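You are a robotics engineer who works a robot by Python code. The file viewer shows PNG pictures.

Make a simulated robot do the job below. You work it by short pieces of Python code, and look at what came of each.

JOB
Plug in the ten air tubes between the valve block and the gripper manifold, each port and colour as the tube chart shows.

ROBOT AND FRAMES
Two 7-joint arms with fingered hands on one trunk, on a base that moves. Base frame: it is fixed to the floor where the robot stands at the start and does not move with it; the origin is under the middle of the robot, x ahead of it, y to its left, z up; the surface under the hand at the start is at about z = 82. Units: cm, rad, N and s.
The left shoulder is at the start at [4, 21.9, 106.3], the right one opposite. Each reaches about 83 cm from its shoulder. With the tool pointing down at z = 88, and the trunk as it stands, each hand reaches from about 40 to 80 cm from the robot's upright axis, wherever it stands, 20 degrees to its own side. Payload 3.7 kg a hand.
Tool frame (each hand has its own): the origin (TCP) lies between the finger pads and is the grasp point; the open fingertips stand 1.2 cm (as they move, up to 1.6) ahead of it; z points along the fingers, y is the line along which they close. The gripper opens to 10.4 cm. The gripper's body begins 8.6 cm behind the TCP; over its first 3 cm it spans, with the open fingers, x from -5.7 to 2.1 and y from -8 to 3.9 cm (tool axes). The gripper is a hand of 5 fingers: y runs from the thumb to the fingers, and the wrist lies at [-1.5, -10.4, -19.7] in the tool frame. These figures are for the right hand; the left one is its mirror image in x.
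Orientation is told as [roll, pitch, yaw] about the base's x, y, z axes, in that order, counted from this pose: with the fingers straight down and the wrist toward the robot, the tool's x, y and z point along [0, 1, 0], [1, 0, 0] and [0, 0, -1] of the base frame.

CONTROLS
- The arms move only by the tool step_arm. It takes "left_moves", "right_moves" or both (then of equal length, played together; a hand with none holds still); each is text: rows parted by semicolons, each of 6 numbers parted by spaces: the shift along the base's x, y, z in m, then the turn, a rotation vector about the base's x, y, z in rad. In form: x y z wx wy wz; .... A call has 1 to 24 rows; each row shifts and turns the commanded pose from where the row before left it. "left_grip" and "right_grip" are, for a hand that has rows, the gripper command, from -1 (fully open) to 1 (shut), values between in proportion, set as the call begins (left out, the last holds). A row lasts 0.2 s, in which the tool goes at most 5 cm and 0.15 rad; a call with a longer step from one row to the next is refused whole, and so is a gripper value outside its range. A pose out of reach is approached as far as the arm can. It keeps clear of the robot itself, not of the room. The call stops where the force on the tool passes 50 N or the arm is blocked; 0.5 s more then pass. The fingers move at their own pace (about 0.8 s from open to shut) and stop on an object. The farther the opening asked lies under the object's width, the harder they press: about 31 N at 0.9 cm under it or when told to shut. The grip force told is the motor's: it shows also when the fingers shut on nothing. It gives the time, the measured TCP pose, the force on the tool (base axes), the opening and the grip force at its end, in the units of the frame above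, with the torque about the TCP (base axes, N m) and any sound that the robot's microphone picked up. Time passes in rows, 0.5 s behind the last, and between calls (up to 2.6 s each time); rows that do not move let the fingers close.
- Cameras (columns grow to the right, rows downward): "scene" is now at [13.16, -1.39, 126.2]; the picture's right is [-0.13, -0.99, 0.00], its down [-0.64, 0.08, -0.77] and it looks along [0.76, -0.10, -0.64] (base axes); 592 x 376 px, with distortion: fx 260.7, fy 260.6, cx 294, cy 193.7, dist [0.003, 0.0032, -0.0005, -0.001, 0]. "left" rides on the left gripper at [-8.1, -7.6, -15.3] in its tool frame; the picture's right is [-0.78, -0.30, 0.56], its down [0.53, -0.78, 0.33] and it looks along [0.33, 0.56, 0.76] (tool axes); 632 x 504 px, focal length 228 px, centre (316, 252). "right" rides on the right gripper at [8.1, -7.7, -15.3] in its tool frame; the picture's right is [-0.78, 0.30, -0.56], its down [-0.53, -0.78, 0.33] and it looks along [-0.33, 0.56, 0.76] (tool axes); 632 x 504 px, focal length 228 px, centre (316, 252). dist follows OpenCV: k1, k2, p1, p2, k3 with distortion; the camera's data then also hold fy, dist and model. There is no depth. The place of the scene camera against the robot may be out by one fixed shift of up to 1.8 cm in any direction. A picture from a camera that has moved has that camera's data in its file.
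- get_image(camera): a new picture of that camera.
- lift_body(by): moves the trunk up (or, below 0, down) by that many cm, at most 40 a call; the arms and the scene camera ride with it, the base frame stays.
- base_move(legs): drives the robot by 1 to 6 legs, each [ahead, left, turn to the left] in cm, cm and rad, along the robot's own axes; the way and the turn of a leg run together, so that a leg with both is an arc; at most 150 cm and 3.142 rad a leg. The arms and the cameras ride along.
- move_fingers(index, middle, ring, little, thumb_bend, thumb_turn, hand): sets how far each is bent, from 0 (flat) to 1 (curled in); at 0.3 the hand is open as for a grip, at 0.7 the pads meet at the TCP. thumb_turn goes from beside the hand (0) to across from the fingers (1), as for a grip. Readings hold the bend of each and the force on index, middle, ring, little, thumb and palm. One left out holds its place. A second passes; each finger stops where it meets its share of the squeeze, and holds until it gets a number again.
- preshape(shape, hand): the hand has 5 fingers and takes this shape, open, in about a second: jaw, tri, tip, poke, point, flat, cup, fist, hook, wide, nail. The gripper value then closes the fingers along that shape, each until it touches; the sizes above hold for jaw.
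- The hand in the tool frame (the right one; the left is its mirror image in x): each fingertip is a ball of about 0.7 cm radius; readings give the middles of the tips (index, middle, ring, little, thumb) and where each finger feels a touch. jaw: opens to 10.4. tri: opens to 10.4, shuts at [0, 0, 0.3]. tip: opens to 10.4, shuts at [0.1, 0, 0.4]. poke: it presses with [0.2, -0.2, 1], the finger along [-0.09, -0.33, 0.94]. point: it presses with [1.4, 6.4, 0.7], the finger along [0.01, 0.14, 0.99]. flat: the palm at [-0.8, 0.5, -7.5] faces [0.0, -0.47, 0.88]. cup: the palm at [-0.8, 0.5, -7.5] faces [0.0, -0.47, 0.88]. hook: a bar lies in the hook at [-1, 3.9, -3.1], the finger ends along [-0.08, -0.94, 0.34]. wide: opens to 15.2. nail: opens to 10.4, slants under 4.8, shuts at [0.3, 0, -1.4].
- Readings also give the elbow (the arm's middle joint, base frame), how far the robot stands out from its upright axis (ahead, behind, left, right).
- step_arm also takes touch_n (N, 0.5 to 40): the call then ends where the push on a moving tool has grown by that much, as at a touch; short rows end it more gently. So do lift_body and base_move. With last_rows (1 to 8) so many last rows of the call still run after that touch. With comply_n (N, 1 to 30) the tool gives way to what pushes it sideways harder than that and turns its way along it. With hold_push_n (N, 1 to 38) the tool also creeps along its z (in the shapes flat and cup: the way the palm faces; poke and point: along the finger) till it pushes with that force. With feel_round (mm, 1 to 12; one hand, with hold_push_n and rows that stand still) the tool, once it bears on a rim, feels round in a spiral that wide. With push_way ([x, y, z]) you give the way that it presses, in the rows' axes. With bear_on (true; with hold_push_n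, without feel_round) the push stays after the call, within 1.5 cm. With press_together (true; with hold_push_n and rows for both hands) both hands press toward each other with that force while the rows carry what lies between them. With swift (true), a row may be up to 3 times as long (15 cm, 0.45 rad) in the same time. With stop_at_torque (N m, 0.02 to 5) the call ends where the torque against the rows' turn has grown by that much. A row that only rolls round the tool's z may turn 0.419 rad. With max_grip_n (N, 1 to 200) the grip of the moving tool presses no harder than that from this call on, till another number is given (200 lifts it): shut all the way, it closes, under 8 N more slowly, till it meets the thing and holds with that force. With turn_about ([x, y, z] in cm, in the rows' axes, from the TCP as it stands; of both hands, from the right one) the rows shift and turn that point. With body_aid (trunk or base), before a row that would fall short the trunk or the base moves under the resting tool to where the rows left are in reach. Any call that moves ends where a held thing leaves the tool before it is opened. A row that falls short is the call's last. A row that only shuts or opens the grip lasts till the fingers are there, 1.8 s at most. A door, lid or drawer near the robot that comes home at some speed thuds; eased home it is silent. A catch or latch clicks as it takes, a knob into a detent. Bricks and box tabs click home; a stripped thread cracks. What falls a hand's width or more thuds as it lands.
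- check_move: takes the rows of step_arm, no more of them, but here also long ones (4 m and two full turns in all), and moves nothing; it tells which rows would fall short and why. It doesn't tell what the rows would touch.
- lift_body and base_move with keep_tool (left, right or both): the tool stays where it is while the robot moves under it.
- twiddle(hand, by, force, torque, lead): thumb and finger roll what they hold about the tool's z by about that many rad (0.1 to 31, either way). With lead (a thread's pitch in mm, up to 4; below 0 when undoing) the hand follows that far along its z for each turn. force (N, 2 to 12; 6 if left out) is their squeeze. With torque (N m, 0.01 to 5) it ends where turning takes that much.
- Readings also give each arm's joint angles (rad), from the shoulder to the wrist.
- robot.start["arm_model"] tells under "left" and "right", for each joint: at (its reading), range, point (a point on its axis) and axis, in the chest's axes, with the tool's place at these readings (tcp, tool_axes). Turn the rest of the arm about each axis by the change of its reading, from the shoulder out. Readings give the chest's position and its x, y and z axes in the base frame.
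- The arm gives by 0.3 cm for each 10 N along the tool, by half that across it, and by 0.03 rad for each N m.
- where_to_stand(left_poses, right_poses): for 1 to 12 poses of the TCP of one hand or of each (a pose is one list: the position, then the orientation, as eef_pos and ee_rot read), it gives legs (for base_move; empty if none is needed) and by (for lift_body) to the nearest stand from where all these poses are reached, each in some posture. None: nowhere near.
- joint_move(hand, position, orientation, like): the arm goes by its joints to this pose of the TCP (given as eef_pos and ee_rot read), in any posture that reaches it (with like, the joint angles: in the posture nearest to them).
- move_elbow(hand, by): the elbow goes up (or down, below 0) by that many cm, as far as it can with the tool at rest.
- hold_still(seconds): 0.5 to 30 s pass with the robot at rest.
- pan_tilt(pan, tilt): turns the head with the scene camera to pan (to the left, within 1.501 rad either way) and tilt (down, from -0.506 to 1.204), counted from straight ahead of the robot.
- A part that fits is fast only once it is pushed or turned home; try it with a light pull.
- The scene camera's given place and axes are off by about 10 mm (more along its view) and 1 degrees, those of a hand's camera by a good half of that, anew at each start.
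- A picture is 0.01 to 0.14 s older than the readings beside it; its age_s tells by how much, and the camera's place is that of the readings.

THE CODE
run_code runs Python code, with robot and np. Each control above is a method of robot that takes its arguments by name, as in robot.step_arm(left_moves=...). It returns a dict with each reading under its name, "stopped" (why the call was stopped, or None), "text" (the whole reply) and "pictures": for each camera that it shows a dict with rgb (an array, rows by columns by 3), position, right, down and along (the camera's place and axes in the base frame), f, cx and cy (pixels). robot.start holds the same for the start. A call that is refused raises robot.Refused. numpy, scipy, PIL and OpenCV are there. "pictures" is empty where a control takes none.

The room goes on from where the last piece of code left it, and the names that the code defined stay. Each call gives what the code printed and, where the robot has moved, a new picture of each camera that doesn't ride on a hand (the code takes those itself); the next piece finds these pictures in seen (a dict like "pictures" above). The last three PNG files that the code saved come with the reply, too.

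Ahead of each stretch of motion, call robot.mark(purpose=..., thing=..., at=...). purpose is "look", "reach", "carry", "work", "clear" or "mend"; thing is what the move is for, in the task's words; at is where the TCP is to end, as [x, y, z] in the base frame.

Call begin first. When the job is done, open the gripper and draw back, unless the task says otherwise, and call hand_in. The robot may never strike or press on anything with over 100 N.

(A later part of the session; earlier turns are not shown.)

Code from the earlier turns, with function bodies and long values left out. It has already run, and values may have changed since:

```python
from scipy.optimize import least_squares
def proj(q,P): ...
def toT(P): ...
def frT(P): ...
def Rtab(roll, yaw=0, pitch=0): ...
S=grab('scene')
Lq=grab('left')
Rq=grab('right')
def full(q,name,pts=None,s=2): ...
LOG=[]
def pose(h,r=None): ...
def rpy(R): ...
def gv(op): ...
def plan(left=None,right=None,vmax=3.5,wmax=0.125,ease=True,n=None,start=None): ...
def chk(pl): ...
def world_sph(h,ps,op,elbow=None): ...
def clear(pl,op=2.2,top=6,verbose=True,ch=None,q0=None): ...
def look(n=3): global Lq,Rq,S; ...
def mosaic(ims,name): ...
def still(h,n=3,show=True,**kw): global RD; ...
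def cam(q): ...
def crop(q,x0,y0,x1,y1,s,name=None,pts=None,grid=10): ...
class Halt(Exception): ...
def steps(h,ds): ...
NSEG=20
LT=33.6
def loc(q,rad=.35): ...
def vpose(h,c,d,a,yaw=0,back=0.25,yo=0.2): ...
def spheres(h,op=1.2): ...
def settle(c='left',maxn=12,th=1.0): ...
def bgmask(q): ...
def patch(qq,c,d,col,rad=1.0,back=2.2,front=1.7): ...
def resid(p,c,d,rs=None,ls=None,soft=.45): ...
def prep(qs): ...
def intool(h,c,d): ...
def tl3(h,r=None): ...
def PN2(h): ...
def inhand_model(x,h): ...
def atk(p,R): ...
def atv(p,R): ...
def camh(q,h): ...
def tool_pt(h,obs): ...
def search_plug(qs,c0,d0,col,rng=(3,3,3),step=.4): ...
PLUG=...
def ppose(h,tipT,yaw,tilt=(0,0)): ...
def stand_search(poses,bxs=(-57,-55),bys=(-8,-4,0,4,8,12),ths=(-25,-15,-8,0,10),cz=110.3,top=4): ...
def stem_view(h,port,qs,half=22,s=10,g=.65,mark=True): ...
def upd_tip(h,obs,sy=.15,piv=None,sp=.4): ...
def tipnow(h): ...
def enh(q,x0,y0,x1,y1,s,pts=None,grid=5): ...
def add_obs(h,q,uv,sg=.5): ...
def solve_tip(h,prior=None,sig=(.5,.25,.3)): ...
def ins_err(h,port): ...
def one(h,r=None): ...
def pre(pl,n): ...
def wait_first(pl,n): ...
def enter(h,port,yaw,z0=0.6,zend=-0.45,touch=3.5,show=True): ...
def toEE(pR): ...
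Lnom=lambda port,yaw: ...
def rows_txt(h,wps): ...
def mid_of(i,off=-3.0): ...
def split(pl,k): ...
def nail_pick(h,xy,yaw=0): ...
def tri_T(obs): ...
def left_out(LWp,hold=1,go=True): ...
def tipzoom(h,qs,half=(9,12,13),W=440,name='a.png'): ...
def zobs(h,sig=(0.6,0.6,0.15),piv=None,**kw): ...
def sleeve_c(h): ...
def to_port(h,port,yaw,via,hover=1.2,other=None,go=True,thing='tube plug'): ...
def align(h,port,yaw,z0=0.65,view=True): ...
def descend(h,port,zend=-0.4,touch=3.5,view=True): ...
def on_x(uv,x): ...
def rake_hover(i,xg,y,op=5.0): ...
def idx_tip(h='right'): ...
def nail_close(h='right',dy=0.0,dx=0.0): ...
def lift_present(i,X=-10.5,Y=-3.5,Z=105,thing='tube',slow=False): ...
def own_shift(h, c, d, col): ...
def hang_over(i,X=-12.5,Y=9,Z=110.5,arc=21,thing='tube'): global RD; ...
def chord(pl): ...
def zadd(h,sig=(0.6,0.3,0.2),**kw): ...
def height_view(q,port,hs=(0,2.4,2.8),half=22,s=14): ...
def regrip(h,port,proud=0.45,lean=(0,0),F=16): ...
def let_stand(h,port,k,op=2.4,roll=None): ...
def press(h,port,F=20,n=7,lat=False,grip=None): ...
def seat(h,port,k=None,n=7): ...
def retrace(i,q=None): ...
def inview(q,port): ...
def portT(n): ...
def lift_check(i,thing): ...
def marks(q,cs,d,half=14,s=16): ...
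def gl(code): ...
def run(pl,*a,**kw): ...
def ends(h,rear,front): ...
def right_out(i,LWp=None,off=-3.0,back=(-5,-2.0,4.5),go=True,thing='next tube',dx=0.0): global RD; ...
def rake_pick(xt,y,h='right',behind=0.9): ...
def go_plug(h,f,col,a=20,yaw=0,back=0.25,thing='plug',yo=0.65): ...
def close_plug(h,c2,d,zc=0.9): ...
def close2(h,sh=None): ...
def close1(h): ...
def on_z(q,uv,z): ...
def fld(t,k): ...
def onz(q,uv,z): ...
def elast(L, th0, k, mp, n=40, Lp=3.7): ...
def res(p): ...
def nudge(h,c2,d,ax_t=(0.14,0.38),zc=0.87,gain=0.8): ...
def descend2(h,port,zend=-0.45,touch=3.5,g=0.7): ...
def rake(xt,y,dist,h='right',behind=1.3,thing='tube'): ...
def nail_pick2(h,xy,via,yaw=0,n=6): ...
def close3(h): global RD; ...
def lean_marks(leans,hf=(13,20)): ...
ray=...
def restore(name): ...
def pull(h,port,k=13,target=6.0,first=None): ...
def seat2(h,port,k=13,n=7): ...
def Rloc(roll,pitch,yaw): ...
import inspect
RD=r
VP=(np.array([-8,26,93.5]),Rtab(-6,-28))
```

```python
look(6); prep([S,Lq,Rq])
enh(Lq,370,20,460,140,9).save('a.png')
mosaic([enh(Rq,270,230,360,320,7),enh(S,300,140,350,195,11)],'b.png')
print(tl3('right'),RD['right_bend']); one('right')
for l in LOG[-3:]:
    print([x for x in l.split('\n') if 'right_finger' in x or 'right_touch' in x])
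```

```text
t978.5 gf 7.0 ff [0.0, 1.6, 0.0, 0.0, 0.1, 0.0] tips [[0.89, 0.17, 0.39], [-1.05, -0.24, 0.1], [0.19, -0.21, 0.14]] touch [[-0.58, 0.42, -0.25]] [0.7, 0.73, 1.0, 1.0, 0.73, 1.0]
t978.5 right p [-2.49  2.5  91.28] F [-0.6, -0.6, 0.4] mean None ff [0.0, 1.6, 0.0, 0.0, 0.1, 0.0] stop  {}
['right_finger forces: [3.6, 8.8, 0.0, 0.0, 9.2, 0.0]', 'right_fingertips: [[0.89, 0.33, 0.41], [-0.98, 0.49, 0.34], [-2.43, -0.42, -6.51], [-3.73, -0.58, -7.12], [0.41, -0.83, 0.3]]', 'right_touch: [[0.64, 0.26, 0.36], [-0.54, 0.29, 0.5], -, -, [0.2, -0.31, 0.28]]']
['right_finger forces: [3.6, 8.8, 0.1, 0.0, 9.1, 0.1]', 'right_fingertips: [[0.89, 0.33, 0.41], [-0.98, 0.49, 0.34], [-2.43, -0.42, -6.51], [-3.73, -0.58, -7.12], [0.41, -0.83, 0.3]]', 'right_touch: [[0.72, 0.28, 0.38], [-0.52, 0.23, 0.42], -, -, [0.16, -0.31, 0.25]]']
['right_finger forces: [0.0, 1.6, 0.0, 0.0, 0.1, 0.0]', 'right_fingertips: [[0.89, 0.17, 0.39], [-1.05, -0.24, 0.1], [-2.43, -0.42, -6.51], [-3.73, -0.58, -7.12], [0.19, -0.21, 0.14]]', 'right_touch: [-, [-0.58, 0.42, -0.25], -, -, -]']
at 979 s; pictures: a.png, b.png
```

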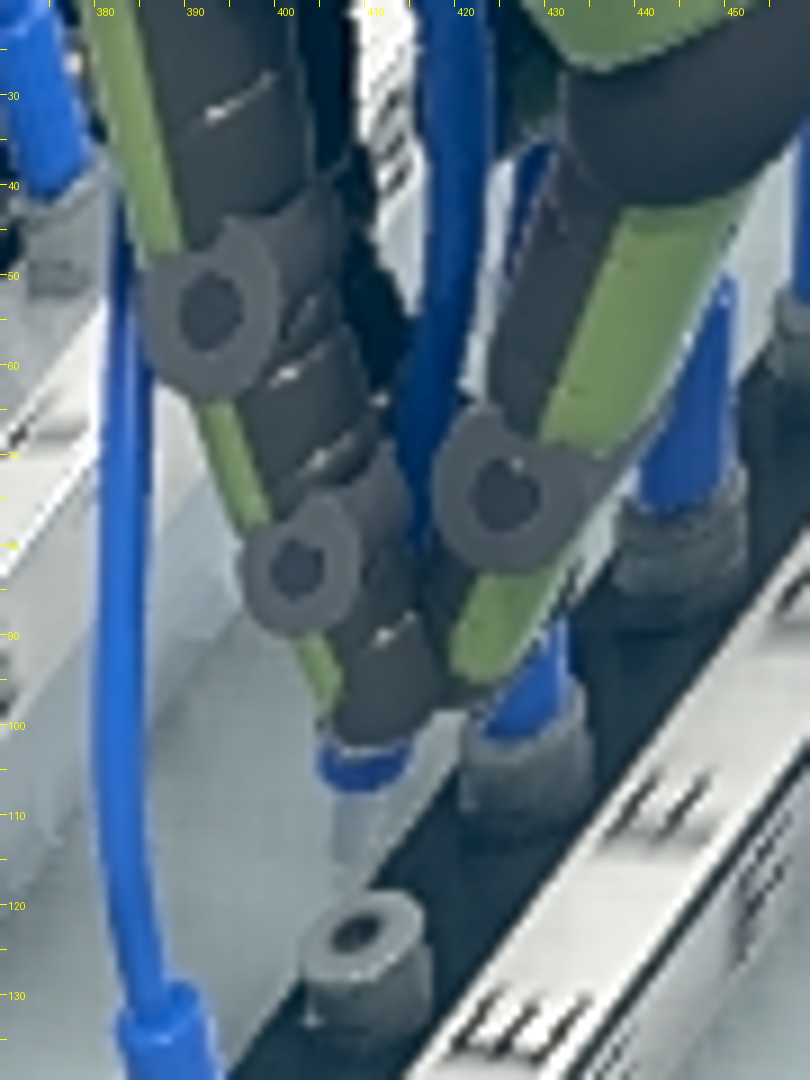

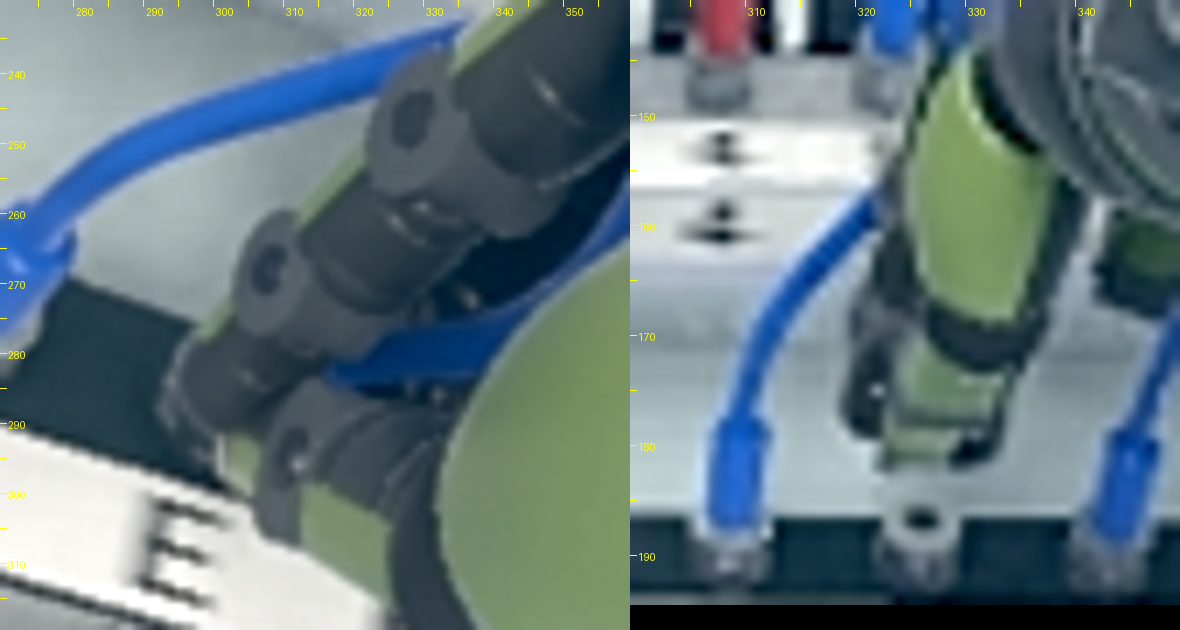

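```python
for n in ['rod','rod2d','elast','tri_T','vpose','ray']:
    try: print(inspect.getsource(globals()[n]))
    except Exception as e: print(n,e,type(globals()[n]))
p,R=pose('right')
qc=cam(Lq)
for uv in ((408.2,115.5),(409.5,104)):
    d=ray(qc,uv) if False else None
print(toT(Lq['position']), rpy(R), np.round(R.T,2))
```

```text
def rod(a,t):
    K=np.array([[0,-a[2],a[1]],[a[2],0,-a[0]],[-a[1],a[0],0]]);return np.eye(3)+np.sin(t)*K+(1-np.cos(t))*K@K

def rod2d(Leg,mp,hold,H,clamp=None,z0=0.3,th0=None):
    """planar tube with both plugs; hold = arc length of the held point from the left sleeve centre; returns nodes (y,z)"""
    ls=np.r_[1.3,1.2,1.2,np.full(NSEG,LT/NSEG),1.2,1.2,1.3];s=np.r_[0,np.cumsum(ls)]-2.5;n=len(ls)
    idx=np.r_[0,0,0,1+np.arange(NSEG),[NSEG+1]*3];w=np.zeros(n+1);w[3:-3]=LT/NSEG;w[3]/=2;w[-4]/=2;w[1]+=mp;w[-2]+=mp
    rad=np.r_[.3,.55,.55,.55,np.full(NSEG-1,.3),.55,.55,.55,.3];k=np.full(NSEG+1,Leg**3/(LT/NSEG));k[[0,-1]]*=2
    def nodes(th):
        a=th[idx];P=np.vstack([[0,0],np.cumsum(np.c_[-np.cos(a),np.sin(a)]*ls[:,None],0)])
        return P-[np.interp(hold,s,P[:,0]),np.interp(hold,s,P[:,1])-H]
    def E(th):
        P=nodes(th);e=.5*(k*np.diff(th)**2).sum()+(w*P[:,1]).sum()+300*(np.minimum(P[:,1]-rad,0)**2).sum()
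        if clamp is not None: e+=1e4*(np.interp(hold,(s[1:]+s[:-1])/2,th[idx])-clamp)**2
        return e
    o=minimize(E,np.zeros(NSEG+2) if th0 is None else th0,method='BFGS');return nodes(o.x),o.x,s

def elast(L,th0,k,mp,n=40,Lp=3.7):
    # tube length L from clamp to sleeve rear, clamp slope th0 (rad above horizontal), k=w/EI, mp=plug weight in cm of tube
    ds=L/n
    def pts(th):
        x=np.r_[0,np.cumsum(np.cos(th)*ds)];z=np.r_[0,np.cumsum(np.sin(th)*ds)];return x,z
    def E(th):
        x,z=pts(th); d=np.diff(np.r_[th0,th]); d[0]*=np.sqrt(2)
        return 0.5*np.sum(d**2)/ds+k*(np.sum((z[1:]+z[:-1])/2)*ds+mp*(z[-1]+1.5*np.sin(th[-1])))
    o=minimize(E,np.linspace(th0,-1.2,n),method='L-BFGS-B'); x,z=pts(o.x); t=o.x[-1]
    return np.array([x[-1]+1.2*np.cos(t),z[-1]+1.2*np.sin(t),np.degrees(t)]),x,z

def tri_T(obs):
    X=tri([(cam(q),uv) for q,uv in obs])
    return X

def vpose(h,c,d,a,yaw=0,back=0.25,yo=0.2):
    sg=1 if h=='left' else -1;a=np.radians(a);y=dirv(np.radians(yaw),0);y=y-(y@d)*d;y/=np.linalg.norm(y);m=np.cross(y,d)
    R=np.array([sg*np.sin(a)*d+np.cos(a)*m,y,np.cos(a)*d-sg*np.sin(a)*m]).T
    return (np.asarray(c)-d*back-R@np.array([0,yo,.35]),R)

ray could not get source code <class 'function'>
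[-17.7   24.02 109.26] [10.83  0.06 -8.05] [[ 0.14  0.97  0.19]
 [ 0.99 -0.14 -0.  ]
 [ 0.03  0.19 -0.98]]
at 979 s; pictures: none, as the robot has not moved
```

```python
full(Rq,'a.png'); enh(S,260,70,380,200,7).save('b.png'); print(LT,NSEG)
```

```text
33.6 20
at 979 s; pictures: a.png, b.png
```

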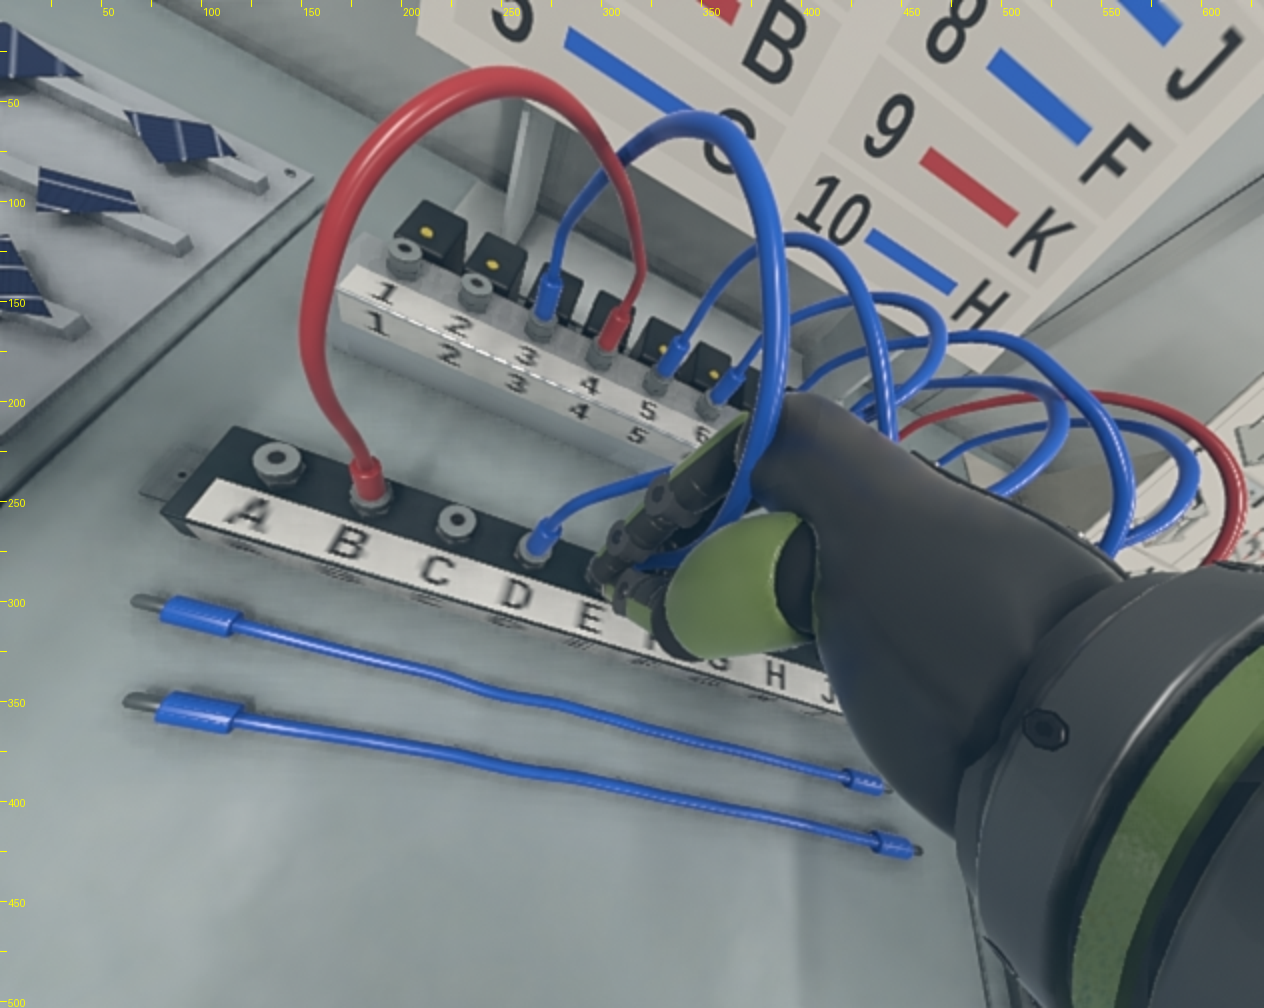

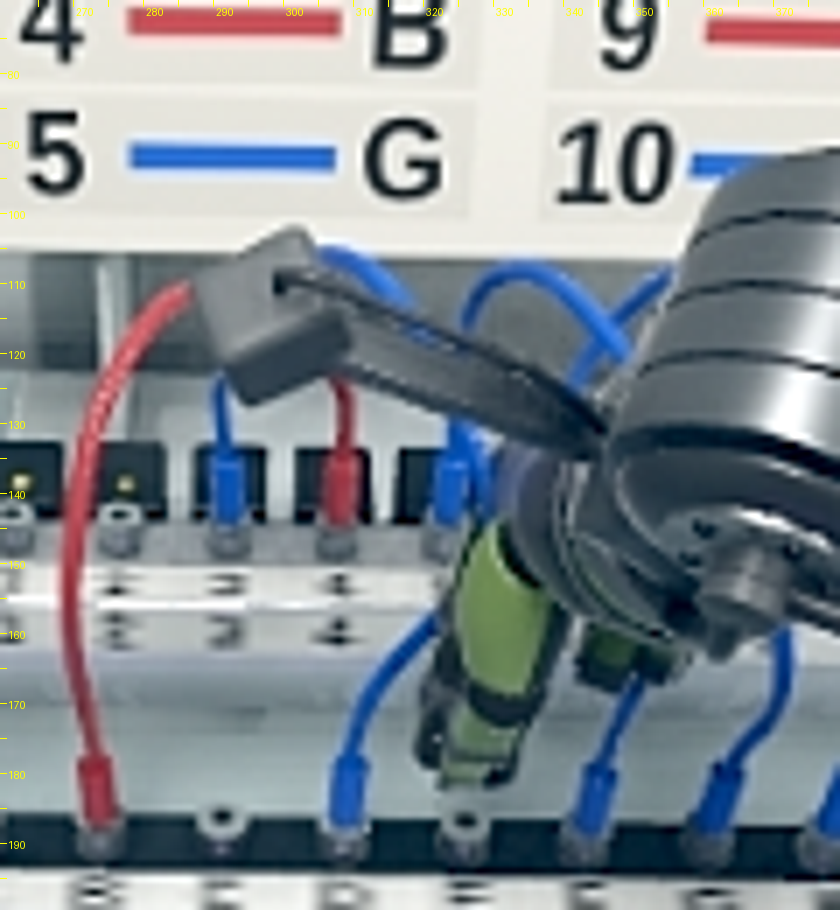

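```python
def fit_tube(views,P0,d0,P1,init,L=33.6,n=24,wb=3.0,w1=(1,1,1)):
    X=np.array(init,float); s=np.r_[0,np.cumsum(np.linalg.norm(np.diff(X,axis=0),axis=1))]
    X=np.array([np.interp(np.linspace(0,s[-1],n+1),s,X[:,k]) for k in range(3)]).T
    cs=[(cam(q),np.array(uv,float)) for q,uv in views]
    def f(y):
        C=y.reshape(-1,3); out=[(C[0]-P0)*10,((C[1]-C[0])/(L/n)-d0)*3,(C[-1]-P1)*np.array(w1),(np.linalg.norm(np.diff(C,axis=0),axis=1)-L/n)*10,(np.diff(C,2,axis=0)*wb*0.5).ravel(),(np.diff(C,3,axis=0)*wb).ravel()]
        for c,uv in cs:
            U=proj(c,frT(C)); A=U[:-1]; B=U[1:]-A
            t=np.clip(((uv[:,None]-A)*B).sum(2)/(B*B).sum(1),0,1)
            out.append(np.linalg.norm(A+t[...,None]*B-uv[:,None],axis=2).min(1)*0.5)
        return np.concatenate(out)
    o=least_squares(f,X.ravel(),max_nfev=60); return o.x.reshape(-1,3),o
vw=[(Rq,[(275,138),(278,118),(287,100),(300,87),(315,74),(332,64),(347,61),(362,68),(375,90),(384,120),(388,155),(388,190),(382,215),(372,240),(362,260),(345,274),(322,282)]),
    (S,[(291.5,134),(290.5,125),(305,105.5),(311,107.5),(316,112),(321,120),(325,130),(327.5,137),(328,143)]),
    (Lq,[(280,118),(273,100),(271,70),(273,35),(278,5),(420,20),(420,50),(415,80)])]
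CV,o=fit_tube(vw,portT(3)+[0,0,2.4],np.array([0,0,1.]),np.array([-1.9,2.3,92]),[[13,10,90.8],[12,9,98],[7,6,102],[0,4,101],[-3,3,97],[-2,2.3,92]])
print(np.round(np.c_[np.arange(25)*1.4,CV],1)); print(np.round(o.fun[-34:],1))
vw=[(Rq,[(185,225),(165,205),(156,170),(162,130),(180,90),(210,55),(245,39),(270,42),(295,62),(312,95),(320,130),(314,152)]),
    (S,[(273,178),(270,165),(269.5,150),(272,132),(278,118),(286,111),(308,124),(308,133)]),
    (Lq,[(348,183),(335,155),(318,120),(295,88),(265,48)])]
CR,o=fit_tube(vw,portT(4)+[0,0,2.4],np.array([0,0,1.]),portT('B')+[0,0,2.4],[[13,6,90.8],[12,7,98],[7,10,101],[1,13,99],[-1,14.5,94],[0,14,88.2]],w1=(10,10,10))
print(np.round(CR[::2],1)); print(np.round(o.fun[-25:],1))
```

```text
[[  0.   13.   10.   90.8]
 [  1.4  12.9  10.4  92.1]
 [  2.8  12.7  10.5  93.5]
 [  4.2  12.2  10.4  94.8]
 [  5.6  11.7  10.1  96.1]
 [  7.   11.    9.7  97.2]
 [  8.4  10.2   9.2  98.3]
 [  9.8   9.4   8.8  99.4]
 [ 11.2   8.5   8.4 100.4]
 [ 12.6   7.6   7.9 101.4]
 [ 14.    6.5   7.5 102.2]
 [ 15.4   5.4   7.  102.8]
 [ 16.8   4.1   6.5 103.2]
 [ 18.2   2.8   5.9 103.3]
 [ 19.6   1.6   5.3 103.2]
 [ 21.    0.4   4.7 102.9]
 [ 22.4  -0.8   4.1 102.3]
 [ 23.8  -1.7   3.6 101.4]
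 [ 25.2  -2.5   3.2 100.3]
 [ 26.6  -3.    2.9  99. ]
 [ 28.   -3.2   2.6  97.6]
 [ 29.4  -3.2   2.6  96.2]
 [ 30.8  -3.    2.6  94.8]
 [ 32.2  -2.7   2.7  93.5]
 [ 33.6  -2.3   2.9  92.1]]
[0.6 0.1 0.1 0.1 0.1 0.1 0.  0.  0.  0.  0.2 0.5 0.1 0.3 0.5 0.2 0.1 0.1 0.  0.  0.1 0.1 0.1 0.4 0.2 0.6 0.4 0.2 0.  0.2 0.3 0.  0.  0.2]
[[ 13.    6.   90.8]
 [ 12.3   6.   93.5]
 [ 11.1   6.7  95.9]
 [  9.6   7.9  98. ]
 [  8.    9.2  99.9]
 [  6.   10.7 101.4]
 [  3.6  12.1 101.8]
 [  1.2  13.2 101. ]
 [ -0.7  13.8  99. ]
 [ -1.6  14.1  96.4]
 [ -1.4  14.2  93.6]
 [ -0.6  13.8  90.9]
 [ -0.   14.   88.2]]
[0.5 0.1 0.1 0.1 0.1 0.1 0.1 0.1 0.  0.  0.1 0.5 0.3 0.7 0.5 0.5 0.2 0.1 0.1 0.4 0.7 0.  0.3 0.1 0.1]
at 979 s; pictures: none, as the robot has not moved
```

```python
def cv_at(C,s_):
    ss=np.arange(len(C))*33.6/(len(C)-1); f=lambda t:np.array([np.interp(t,ss,C[:,k]) for k in range(3)])
    t=f(s_+0.7)-f(s_-0.7); return f(s_),t/np.linalg.norm(t)
for s_ in (16.8,18.2,19.6):
    c,t=cv_at(CV,s_)
    for yaw in (-45,-60):
        for be in (0,12,25):
            R=Rloc(-be,0,yaw); ps=(c-R@np.array([0,0,0.1]),R)
            pl=plan(left=[(np.array([-6,23,104.]),Rloc(-be/2,0,-35)),(ps[0]-R[:,2]*4+[0,2,1],R),ps])
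            b,q=clear(pl,op=3.6,verbose=False)
            print(s_,yaw,be,'z',np.round(R[:,2],2),'tube in tool',np.round(R.T@t,2),'LR',b['LR'],'chart',b[('l','chart')] if ('l','chart') in b else None,np.round(q['left'],2))
```

```text
16.8 -45 0 z [ 0.  0. -1.] tube in tool [-0.92 -0.36 -0.18] LR (4.6, 'itip/imcp', 12) chart (11.3, 'lmcp', 10) [ 1.72  0.35 -1.39  1.22  1.5  -1.2   0.2 ]
16.8 -45 12 z [-0.15 -0.15 -0.98] tube in tool [-0.93 -0.36  0.02] LR (4.6, 'itip/imcp', 12) chart (9.6, 'lmcp', 10) [ 1.65  0.35 -1.28  1.1   1.63 -1.23  0.12]
16.8 -45 25 z [-0.3  -0.3  -0.91] tube in tool [-0.9  -0.36  0.23] LR (4.7, 'itip/imcp', 12) chart (8.1, 'lmcp', 10) [ 1.57  0.33 -1.14  0.96  1.74 -1.28  0.05]
16.8 -60 0 z [ 0.  0. -1.] tube in tool [-0.98 -0.11 -0.18] LR (4.0, 'itip/imcp', 12) chart (11.0, 'lmcp', 12) [ 1.68  0.32 -1.31  1.09  1.64 -1.24 -0.18]
16.8 -60 12 z [-0.18 -0.1  -0.98] tube in tool [-0.99 -0.11  0.03] LR (4.1, 'itip/imcp', 12) chart (8.9, 'lmcp', 10) [ 1.64  0.26 -1.21  0.88  1.76 -1.34 -0.27]
16.8 -60 25 z [-0.37 -0.21 -0.91] tube in tool [-0.96 -0.11  0.25] LR (4.2, 'itip/imcp', 12) chart (6.8, 'palm2', 10) [ 1.61  0.16 -1.08  0.58  1.83 -1.48 -0.36]
18.2 -45 0 z [ 0.  0. -1.] tube in tool [-0.94 -0.35  0.  ] LR (3.5, 'itip/imcp', 12) chart (12.6, 'lmcp', 12) [ 1.73  0.36 -1.4   1.28  1.49 -1.2   0.25]
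18.2 -45 12 z [-0.15 -0.15 -0.98] tube in tool [-0.92 -0.35  0.2 ] LR (3.6, 'itip/imcp', 12) chart (10.9, 'lmcp', 10) [ 1.65  0.37 -1.29  1.17  1.63 -1.22  0.18]
18.2 -45 25 z [-0.3  -0.3  -0.91] tube in tool [-0.85 -0.35  0.4 ] LR (3.8, 'itip/imcp', 12) chart (9.4, 'lmcp', 10) [ 1.56  0.35 -1.16  1.05  1.74 -1.26  0.11]
18.2 -60 0 z [ 0.  0. -1.] tube in tool [-1.  -0.1  0. ] LR (3.0, 'itip/imcp', 12) chart (12.3, 'lmcp', 12) [ 1.68  0.34 -1.32  1.16  1.63 -1.24 -0.12]
18.2 -60 12 z [-0.18 -0.1  -0.98] tube in tool [-0.97 -0.1   0.21] LR (3.1, 'itip/imcp', 12) chart (10.2, 'lmcp', 10) [ 1.63  0.29 -1.22  0.97  1.76 -1.33 -0.2 ]
18.2 -60 25 z [-0.37 -0.21 -0.91] tube in tool [-0.9  -0.1   0.42] LR (3.3, 'itip/imcp', 12) chart (8.1, 'palm2', 10) [ 1.59  0.21 -1.11  0.72  1.85 -1.45 -0.28]
19.6 -45 0 z [ 0.  0. -1.] tube in tool [-0.93 -0.33  0.17] LR (2.5, 'itip/imcp', 12) chart (13.9, 'lmcp', 12) [ 1.73  0.37 -1.41  1.33  1.48 -1.2   0.31]
19.6 -45 12 z [-0.15 -0.15 -0.98] tube in tool [-0.88 -0.33  0.36] LR (2.6, 'itip/imcp', 12) chart (12.2, 'lmcp', 10) [ 1.66  0.38 -1.3   1.24  1.62 -1.21  0.24]
19.6 -45 25 z [-0.3  -0.3  -0.91] tube in tool [-0.77 -0.33  0.55] LR (2.8, 'itip/imcp', 12) chart (10.7, 'lmcp', 10) [ 1.56  0.38 -1.17  1.13  1.73 -1.24  0.17]
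19.6 -60 0 z [ 0.  0. -1.] tube in tool [-0.98 -0.07  0.17] LR (2.1, 'itip/imcp', 12) chart (13.5, 'lmcp', 10) [ 1.69  0.35 -1.33  1.23  1.62 -1.23 -0.07]
19.6 -60 12 z [-0.18 -0.1  -0.98] tube in tool [-0.93 -0.07  0.37] LR (2.2, 'itip/imcp', 12) chart (11.5, 'lmcp', 10) [ 1.63  0.31 -1.23  1.05  1.75 -1.31 -0.14]
19.6 -60 25 z [-0.37 -0.21 -0.91] tube in tool [-0.82 -0.07  0.57] LR (2.3, 'itip/palm', 12) chart (9.4, 'palm2', 10) [ 1.58  0.25 -1.12  0.84  1.85 -1.42 -0.21]
at 979 s; pictures: none, as the robot has not moved
```

```python
c,t=cv_at(CV,18.2); R=Rloc(-15,0,-58); ps=(c-R@np.array([0,0,0.15]),R)
pl=plan(left=[(np.array([-5.5,23,103.5]),Rloc(-8,0,-36)),(ps[0]-R[:,2]*4.5+[-0.5,2.5,0.5],Rloc(-14,0,-55)),ps]); clear(pl,op=3.6,top=3); chk(pl)
# distance of the hand to the red arch
print([round(float((np.linalg.norm(world_sph('left',x,3.6)[0][:,None]-CR[None],axis=2)-world_sph('left',x,3.6)[1][:,None]).min()),1) for x in pl['left']])
robot.mark(purpose='mend',thing='hold the blue tube while its slipped plug is regripped',at=list(frT(ps[0])))
r=run(pl,hold=1,show=False); one('left',r); print(tl3('left')); print(tl3('right'))
look(4); prep([S,Lq,Rq]); mosaic([enh(Lq,230,210,400,380,4),enh(Rq,280,0,450,170,4)],'a.png'); enh(S,260,60,380,200,6).save('b.png')
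```

```text
rows 12 [((3.3, 'itip/imcp', 12), 'LR'), ((8.3, 'ttip', 0), ('l', 'solar')), ((9.0, 'itip', 0), ('l', 'man'))] LR (3.3, 'itip/imcp', 12) {'left': array([0.  , 0.46]), 'right': array([0.  , 0.66])}
[9.9, 9.7, 9.4, 9.0, 8.2, 6.6, 5.4, 4.6, 4.7, 5.7, 5.0, 4.1, 4.0]
t982.6 left p [  3.03   5.97 103.57] F [0.4, 0.6, -0.5] mean None ff [0.0, 0.0, 0.0, 0.1, 0.1, 0.0] stop  {}
t982.6 gf 0.0 ff [0.0, 0.0, 0.0, 0.1, 0.1, 0.0] tips [[-0.83, 2.47, 0.41], [0.84, 2.49, 0.42], [-0.05, -2.69, 0.21]] touch []
t982.6 gf 12.3 ff [0.0, 9.4, 0.0, 0.0, 0.0, 0.0] tips [[0.93, -0.07, 0.3], [-0.78, -0.24, 0.16], [0.17, -0.14, 0.09]] touch [[-0.35, 0.35, 0.09]]
at 983 s; pictures: scene, a.png, b.png
```

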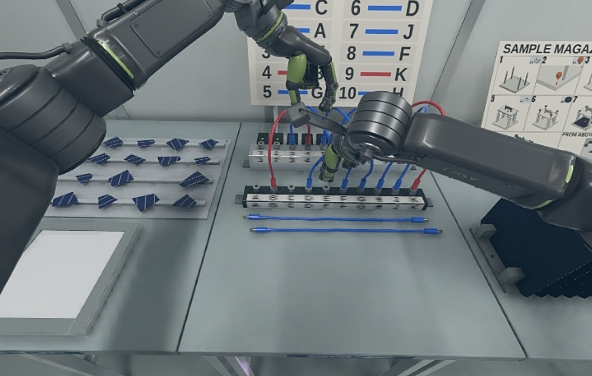

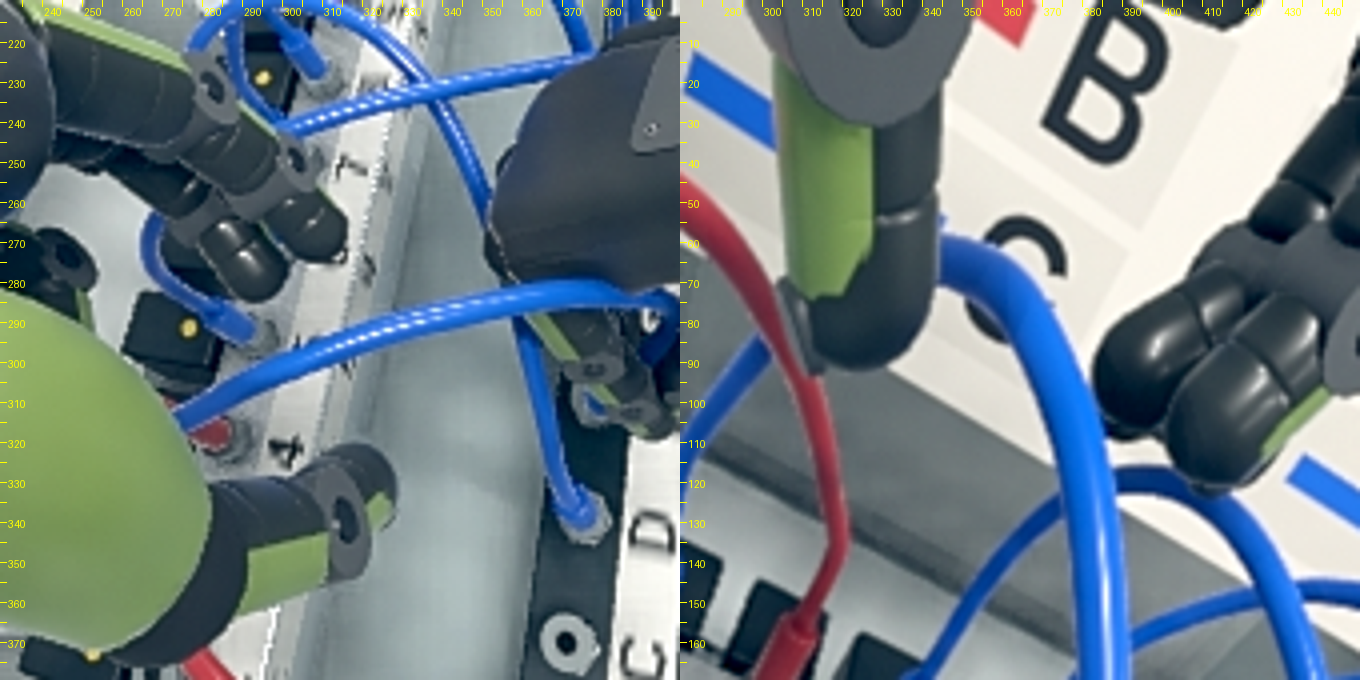

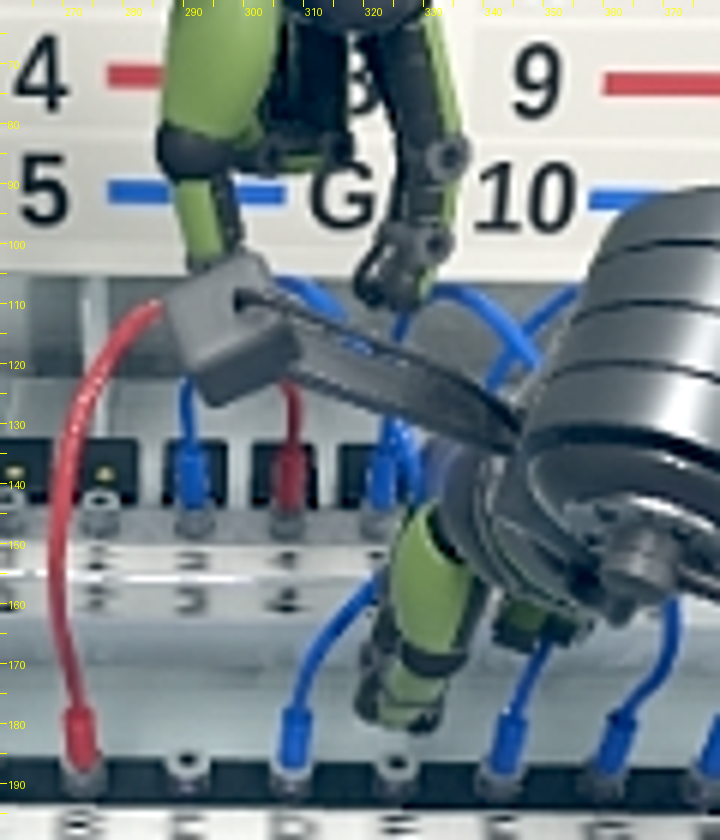

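```python
r=robot.hold_still(seconds=0.5); RD=r; one('right'); print(tl3('right'),RD['right_bend'],RD['right_torque'])
look(6); prep([S,Lq,Rq]); mosaic([enh(Lq,355,280,415,340,11),enh(Rq,280,255,340,315,11)],'a.png')
print(proj(cam(Lq),frT(portT('E')))[0], toT(Lq['position']))
for d in ([1,0,0],[0,1,0],[0,0,1]):
    print(d,[np.round(proj(cam(q),frT(portT('E')+[0,0,3]+np.array(d)))[0]-proj(cam(q),frT(portT('E')+[0,0,3]))[0],1) for q in (Rq,Lq,S)])
```

```text
t983.1 right p [-2.43  2.64 91.27] F [-1.7, 0.1, 1.0] mean [-0.46, 0.01, 1.2] ff [0.0, 9.5, 0.1, 0.0, 0.1, 0.0] stop  {}
t983.1 gf 11.6 ff [0.0, 9.5, 0.1, 0.0, 0.1, 0.0] tips [[0.93, -0.07, 0.3], [-0.78, -0.24, 0.16], [0.17, -0.14, 0.09]] touch [[-0.43, 0.28, 0.11]] [0.71, 0.72, 1.0, 1.0, 0.73, 1.0] [-0.08, -0.04, -0.05]
[378.13 308.49] [ -4.37  10.32 120.07]
[1, 0, 0] [array([ 1.8, -9. ]), array([-7.7, -1. ]), array([-0.3, -3.1])]
[0, 1, 0] [array([-9.5, -3.4]), array([-0.9,  7.6]), array([-4.5, -0.1])]
[0, 0, 1] [array([ 4.2, -3.8]), array([-1., -2.]), array([ 0.5, -3.4])]
at 983 s; pictures: scene, a.png
```

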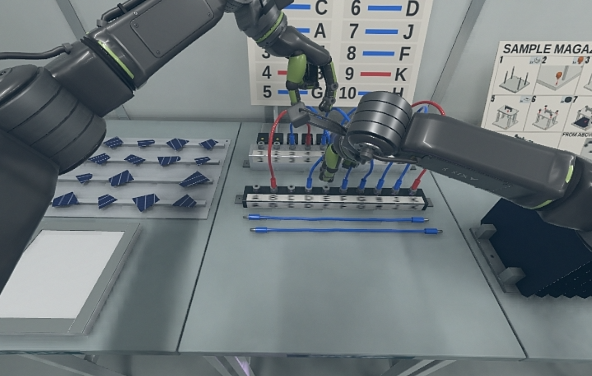

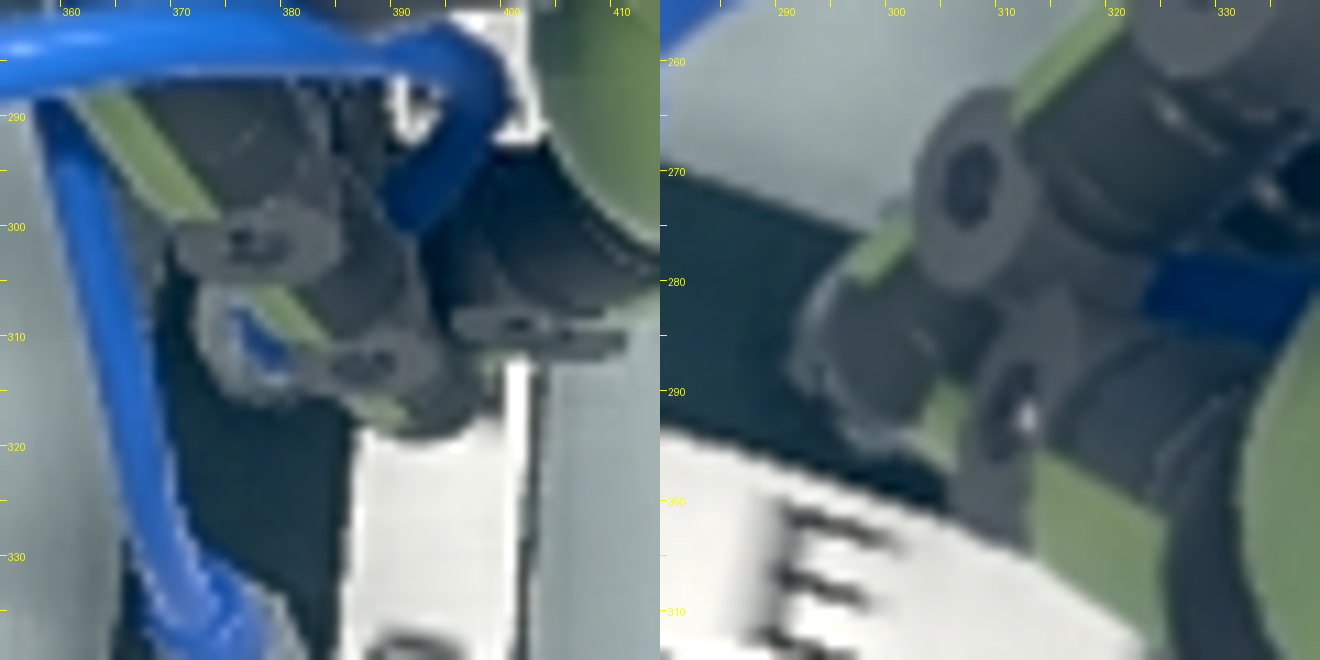

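```python
full(Rq,'a.png'); enh(Lq,250,250,420,340,7).save('b.png')
p,R=pose('left')
print(np.round((CV[10:17]-p)@R,2))
for q in (Lq,Rq,S): print(q['cam'],np.round(proj(cam(q),frT(CV[10:18])),1).tolist())
```

```text
[[ 3.98  0.58  0.32]
 [ 2.62  0.38  0.03]
 [ 1.23  0.17  0.01]
 [-0.14 -0.03  0.25]
 [-1.45 -0.2   0.73]
 [-2.68 -0.33  1.42]
 [-3.75 -0.42  2.32]]
left [[269.7, 314.6], [279.4, 309.1], [292.5, 303.6], [308.3, 298.3], [325.7, 293.3], [343.7, 288.9], [360.8, 285.6], [375.8, 284.1]]
right [[339.0, 59.4], [350.3, 59.9], [361.3, 67.3], [371.3, 82.5], [379.6, 105.1], [385.5, 133.8], [387.7, 166.2], [384.7, 199.0]]
scene [[304.1, 105.2], [306.9, 105.2], [309.9, 106.6], [313.1, 109.5], [316.6, 113.6], [320.1, 118.9], [323.5, 125.1], [326.3, 132.3]]
at 983 s; pictures: a.png, b.png
```

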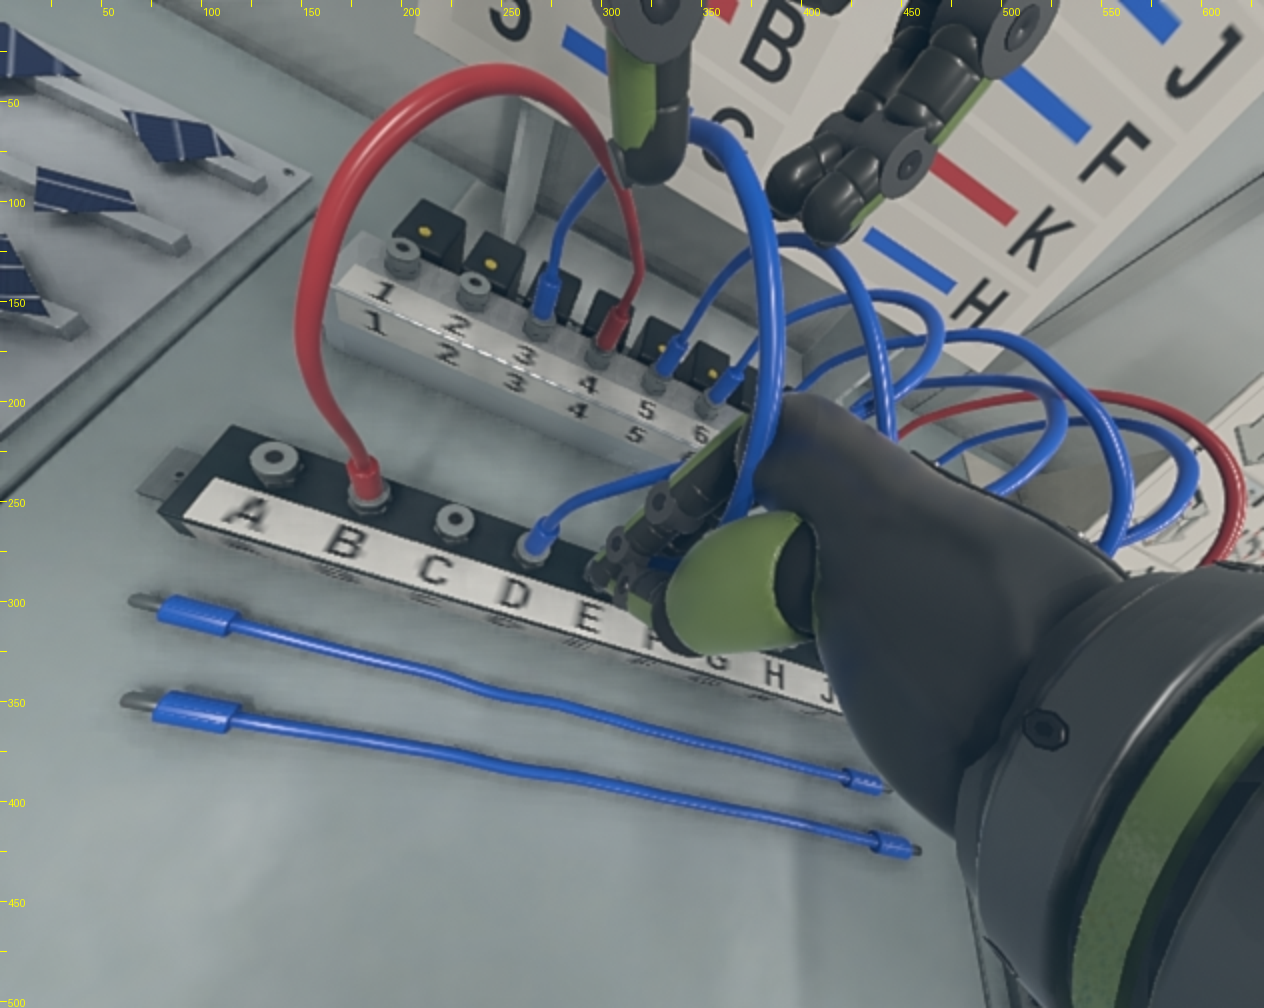

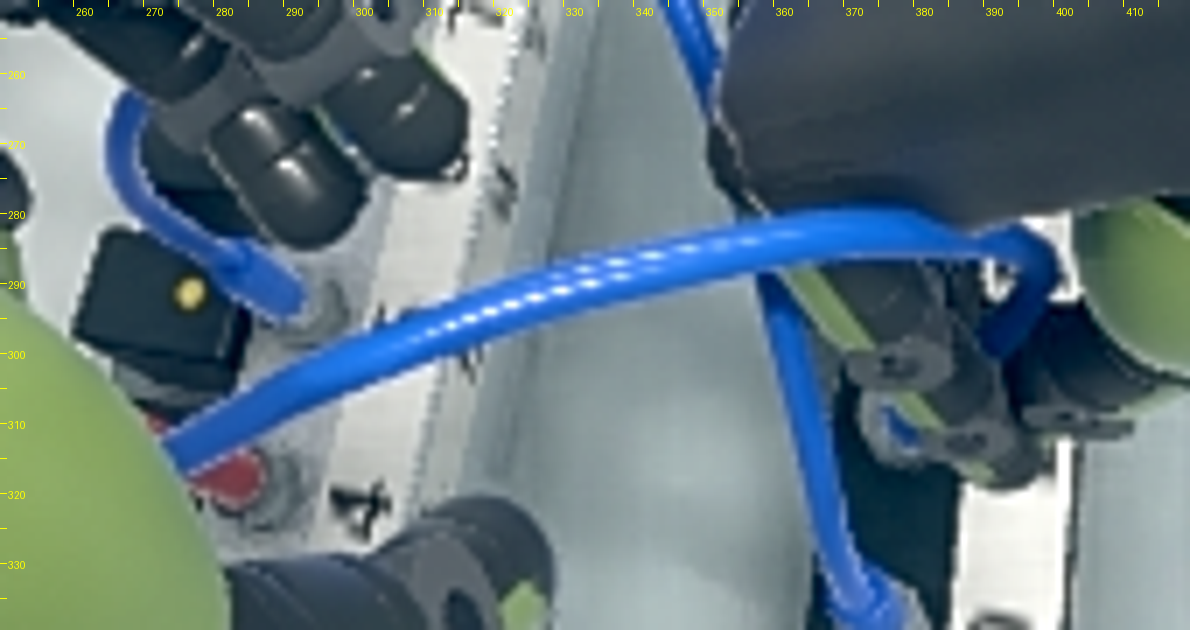

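```python
r=still('left',4,show=False,max_grip_n=10,left_grip=gv(0.0)); one('left',r); print(tl3('left')); print(tl3('right'))
pL,RL=pose('left'); pR,RR=pose('right')
for be,dp in ((-10,[-0.5,0.3,0]),(-20,[-0.5,0.3,0])):
    pl=plan(left=[(pL+dp,Rloc(-be,0,-55))],right=[(pR+[-2.5,0,1.5],Rtab(12,-14))]); clear(pl,op=3,top=3)
look(3); prep([S,Lq,Rq]); mosaic([enh(Lq,250,230,420,400,4),enh(Rq,280,0,450,170,4)],'a.png')
```

```text
t985.4 left p [  3.04   5.97 103.56] F [-0.3, -0.3, 0.5] mean [0.25, 0.01, 0.01] ff [0.0, 0.0, 0.0, 0.0, 0.1, 0.0] stop  {}
t985.4 gf 10.2 ff [0.0, 0.0, 0.0, 0.0, 0.1, 0.0] tips [[-1.03, 0.19, 0.3], [0.93, 0.52, 0.56], [0.0, -1.26, 0.34]] touch []
t985.4 gf 12.0 ff [0.0, 9.5, 0.0, 0.0, 0.0, 0.0] tips [[0.93, -0.07, 0.3], [-0.78, -0.24, 0.16], [0.17, -0.14, 0.09]] touch [[-0.41, 0.28, 0.19]]
rows 5 [((3.2, 'cam/wrist', 5), 'LR'), ((4.1, 'mdip', 0), ('r', 'mports')), ((4.2, 'elbow', 0), ('r', 'stack'))] LR (3.2, 'cam/wrist', 5) {'left': array([0.  , 0.68]), 'right': array([0.  , 0.66])}
rows 7 [((0.3, 'cam/wrist', 7), 'LR'), ((4.1, 'mdip', 0), ('r', 'mports')), ((4.2, 'elbow', 0), ('r', 'stack'))] LR (0.3, 'cam/wrist', 7) {'left': array([0.  , 0.68]), 'right': array([0.  , 0.66])}
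at 985 s; pictures: scene, a.png
```

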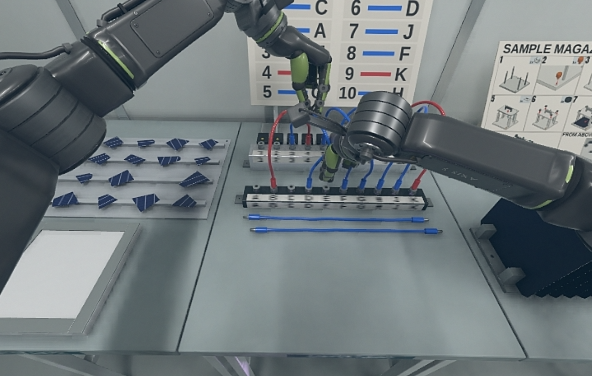

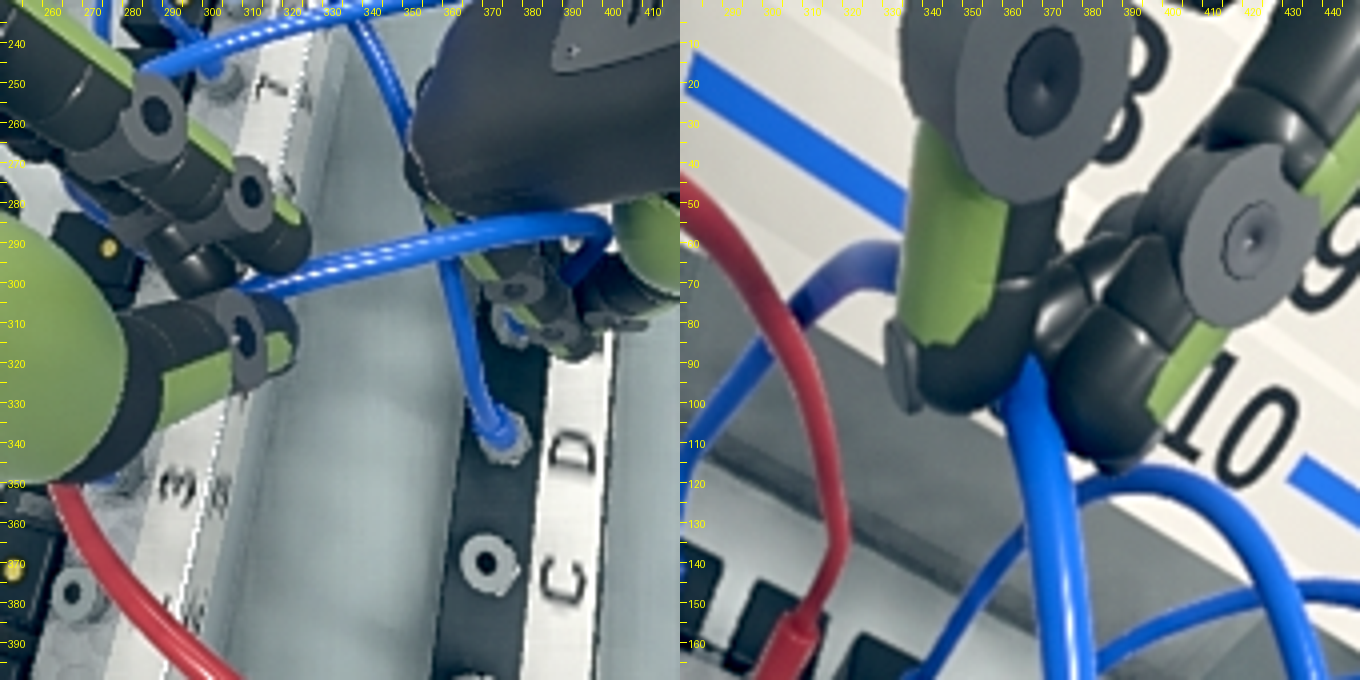

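```python
vw=[(Rq,[(275,138),(278,118),(287,100),(300,85),(315,71),(328,66),(364,97),(368,125),(372,150),(374,170)]),
    (S,[(291.5,134),(290.5,125)]),
    (Lq,[(312,301),(320,299),(335,295),(350,291.5),(370,287),(388,285),(398,288),(391,298)])]
CV2,o=fit_tube(vw,portT(3)+[0,0,2.4],np.array([0,0,1.]),np.array([-2.1,2.6,91.9]),CV); print(np.round(o.fun[-20:],1))
p,R=pose('left'); print(np.round((CV2[10:17]-p)@R,2))
pL,RL=pose('left'); pR,RR=pose('right')
for be,yw,dp,rr,ry in ((-10,-55,[-0.5,0.3,0],12,-14),(-15,-45,[-0.5,0.5,0],18,-14),(-20,-40,[-0.5,1,0],22,-14),(-15,-70,[-0.5,0.3,0],18,-14)):
    pl=plan(left=[(pL+dp,Rloc(-be,0,yw))],right=[(pR+[-2.5,0,1.0],Rtab(rr,ry))]); clear(pl,op=3,top=1)
```

```text
[0.4 0.3 0.  0.2 0.2 0.2 0.3 0.3 0.  0.  0.  0.  0.2 0.1 0.2 0.1 0.1 0.1 0.  0.1]
[[ 4.2   0.94  0.52]
 [ 2.85  0.63  0.39]
 [ 1.5   0.29  0.48]
 [ 0.19 -0.01  0.84]
 [-1.05 -0.22  1.44]
 [-2.2  -0.31  2.23]
 [-3.25 -0.31  3.16]]
rows 5 [((3.4, 'itip/imcp', 0), 'LR')] LR (3.4, 'itip/imcp', 0) {'left': array([0.  , 0.68]), 'right': array([0.  , 0.66])}
rows 7 [((2.5, 'cam/wrist', 7), 'LR')] LR (2.5, 'cam/wrist', 7) {'left': array([0.  , 0.68]), 'right': array([0.  , 0.61])}
rows 7 [((2.0, 'cam/wrist', 7), 'LR')] LR (2.0, 'cam/wrist', 7) {'left': array([0.  , 0.68]), 'right': array([0.  , 0.59])}
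rows 6 [((2.7, 'cam/cam', 6), 'LR')] LR (2.7, 'cam/cam', 6) {'left': array([0.  , 0.68]), 'right': array([0.  , 0.61])}
at 985 s; pictures: none, as the robot has not moved
```

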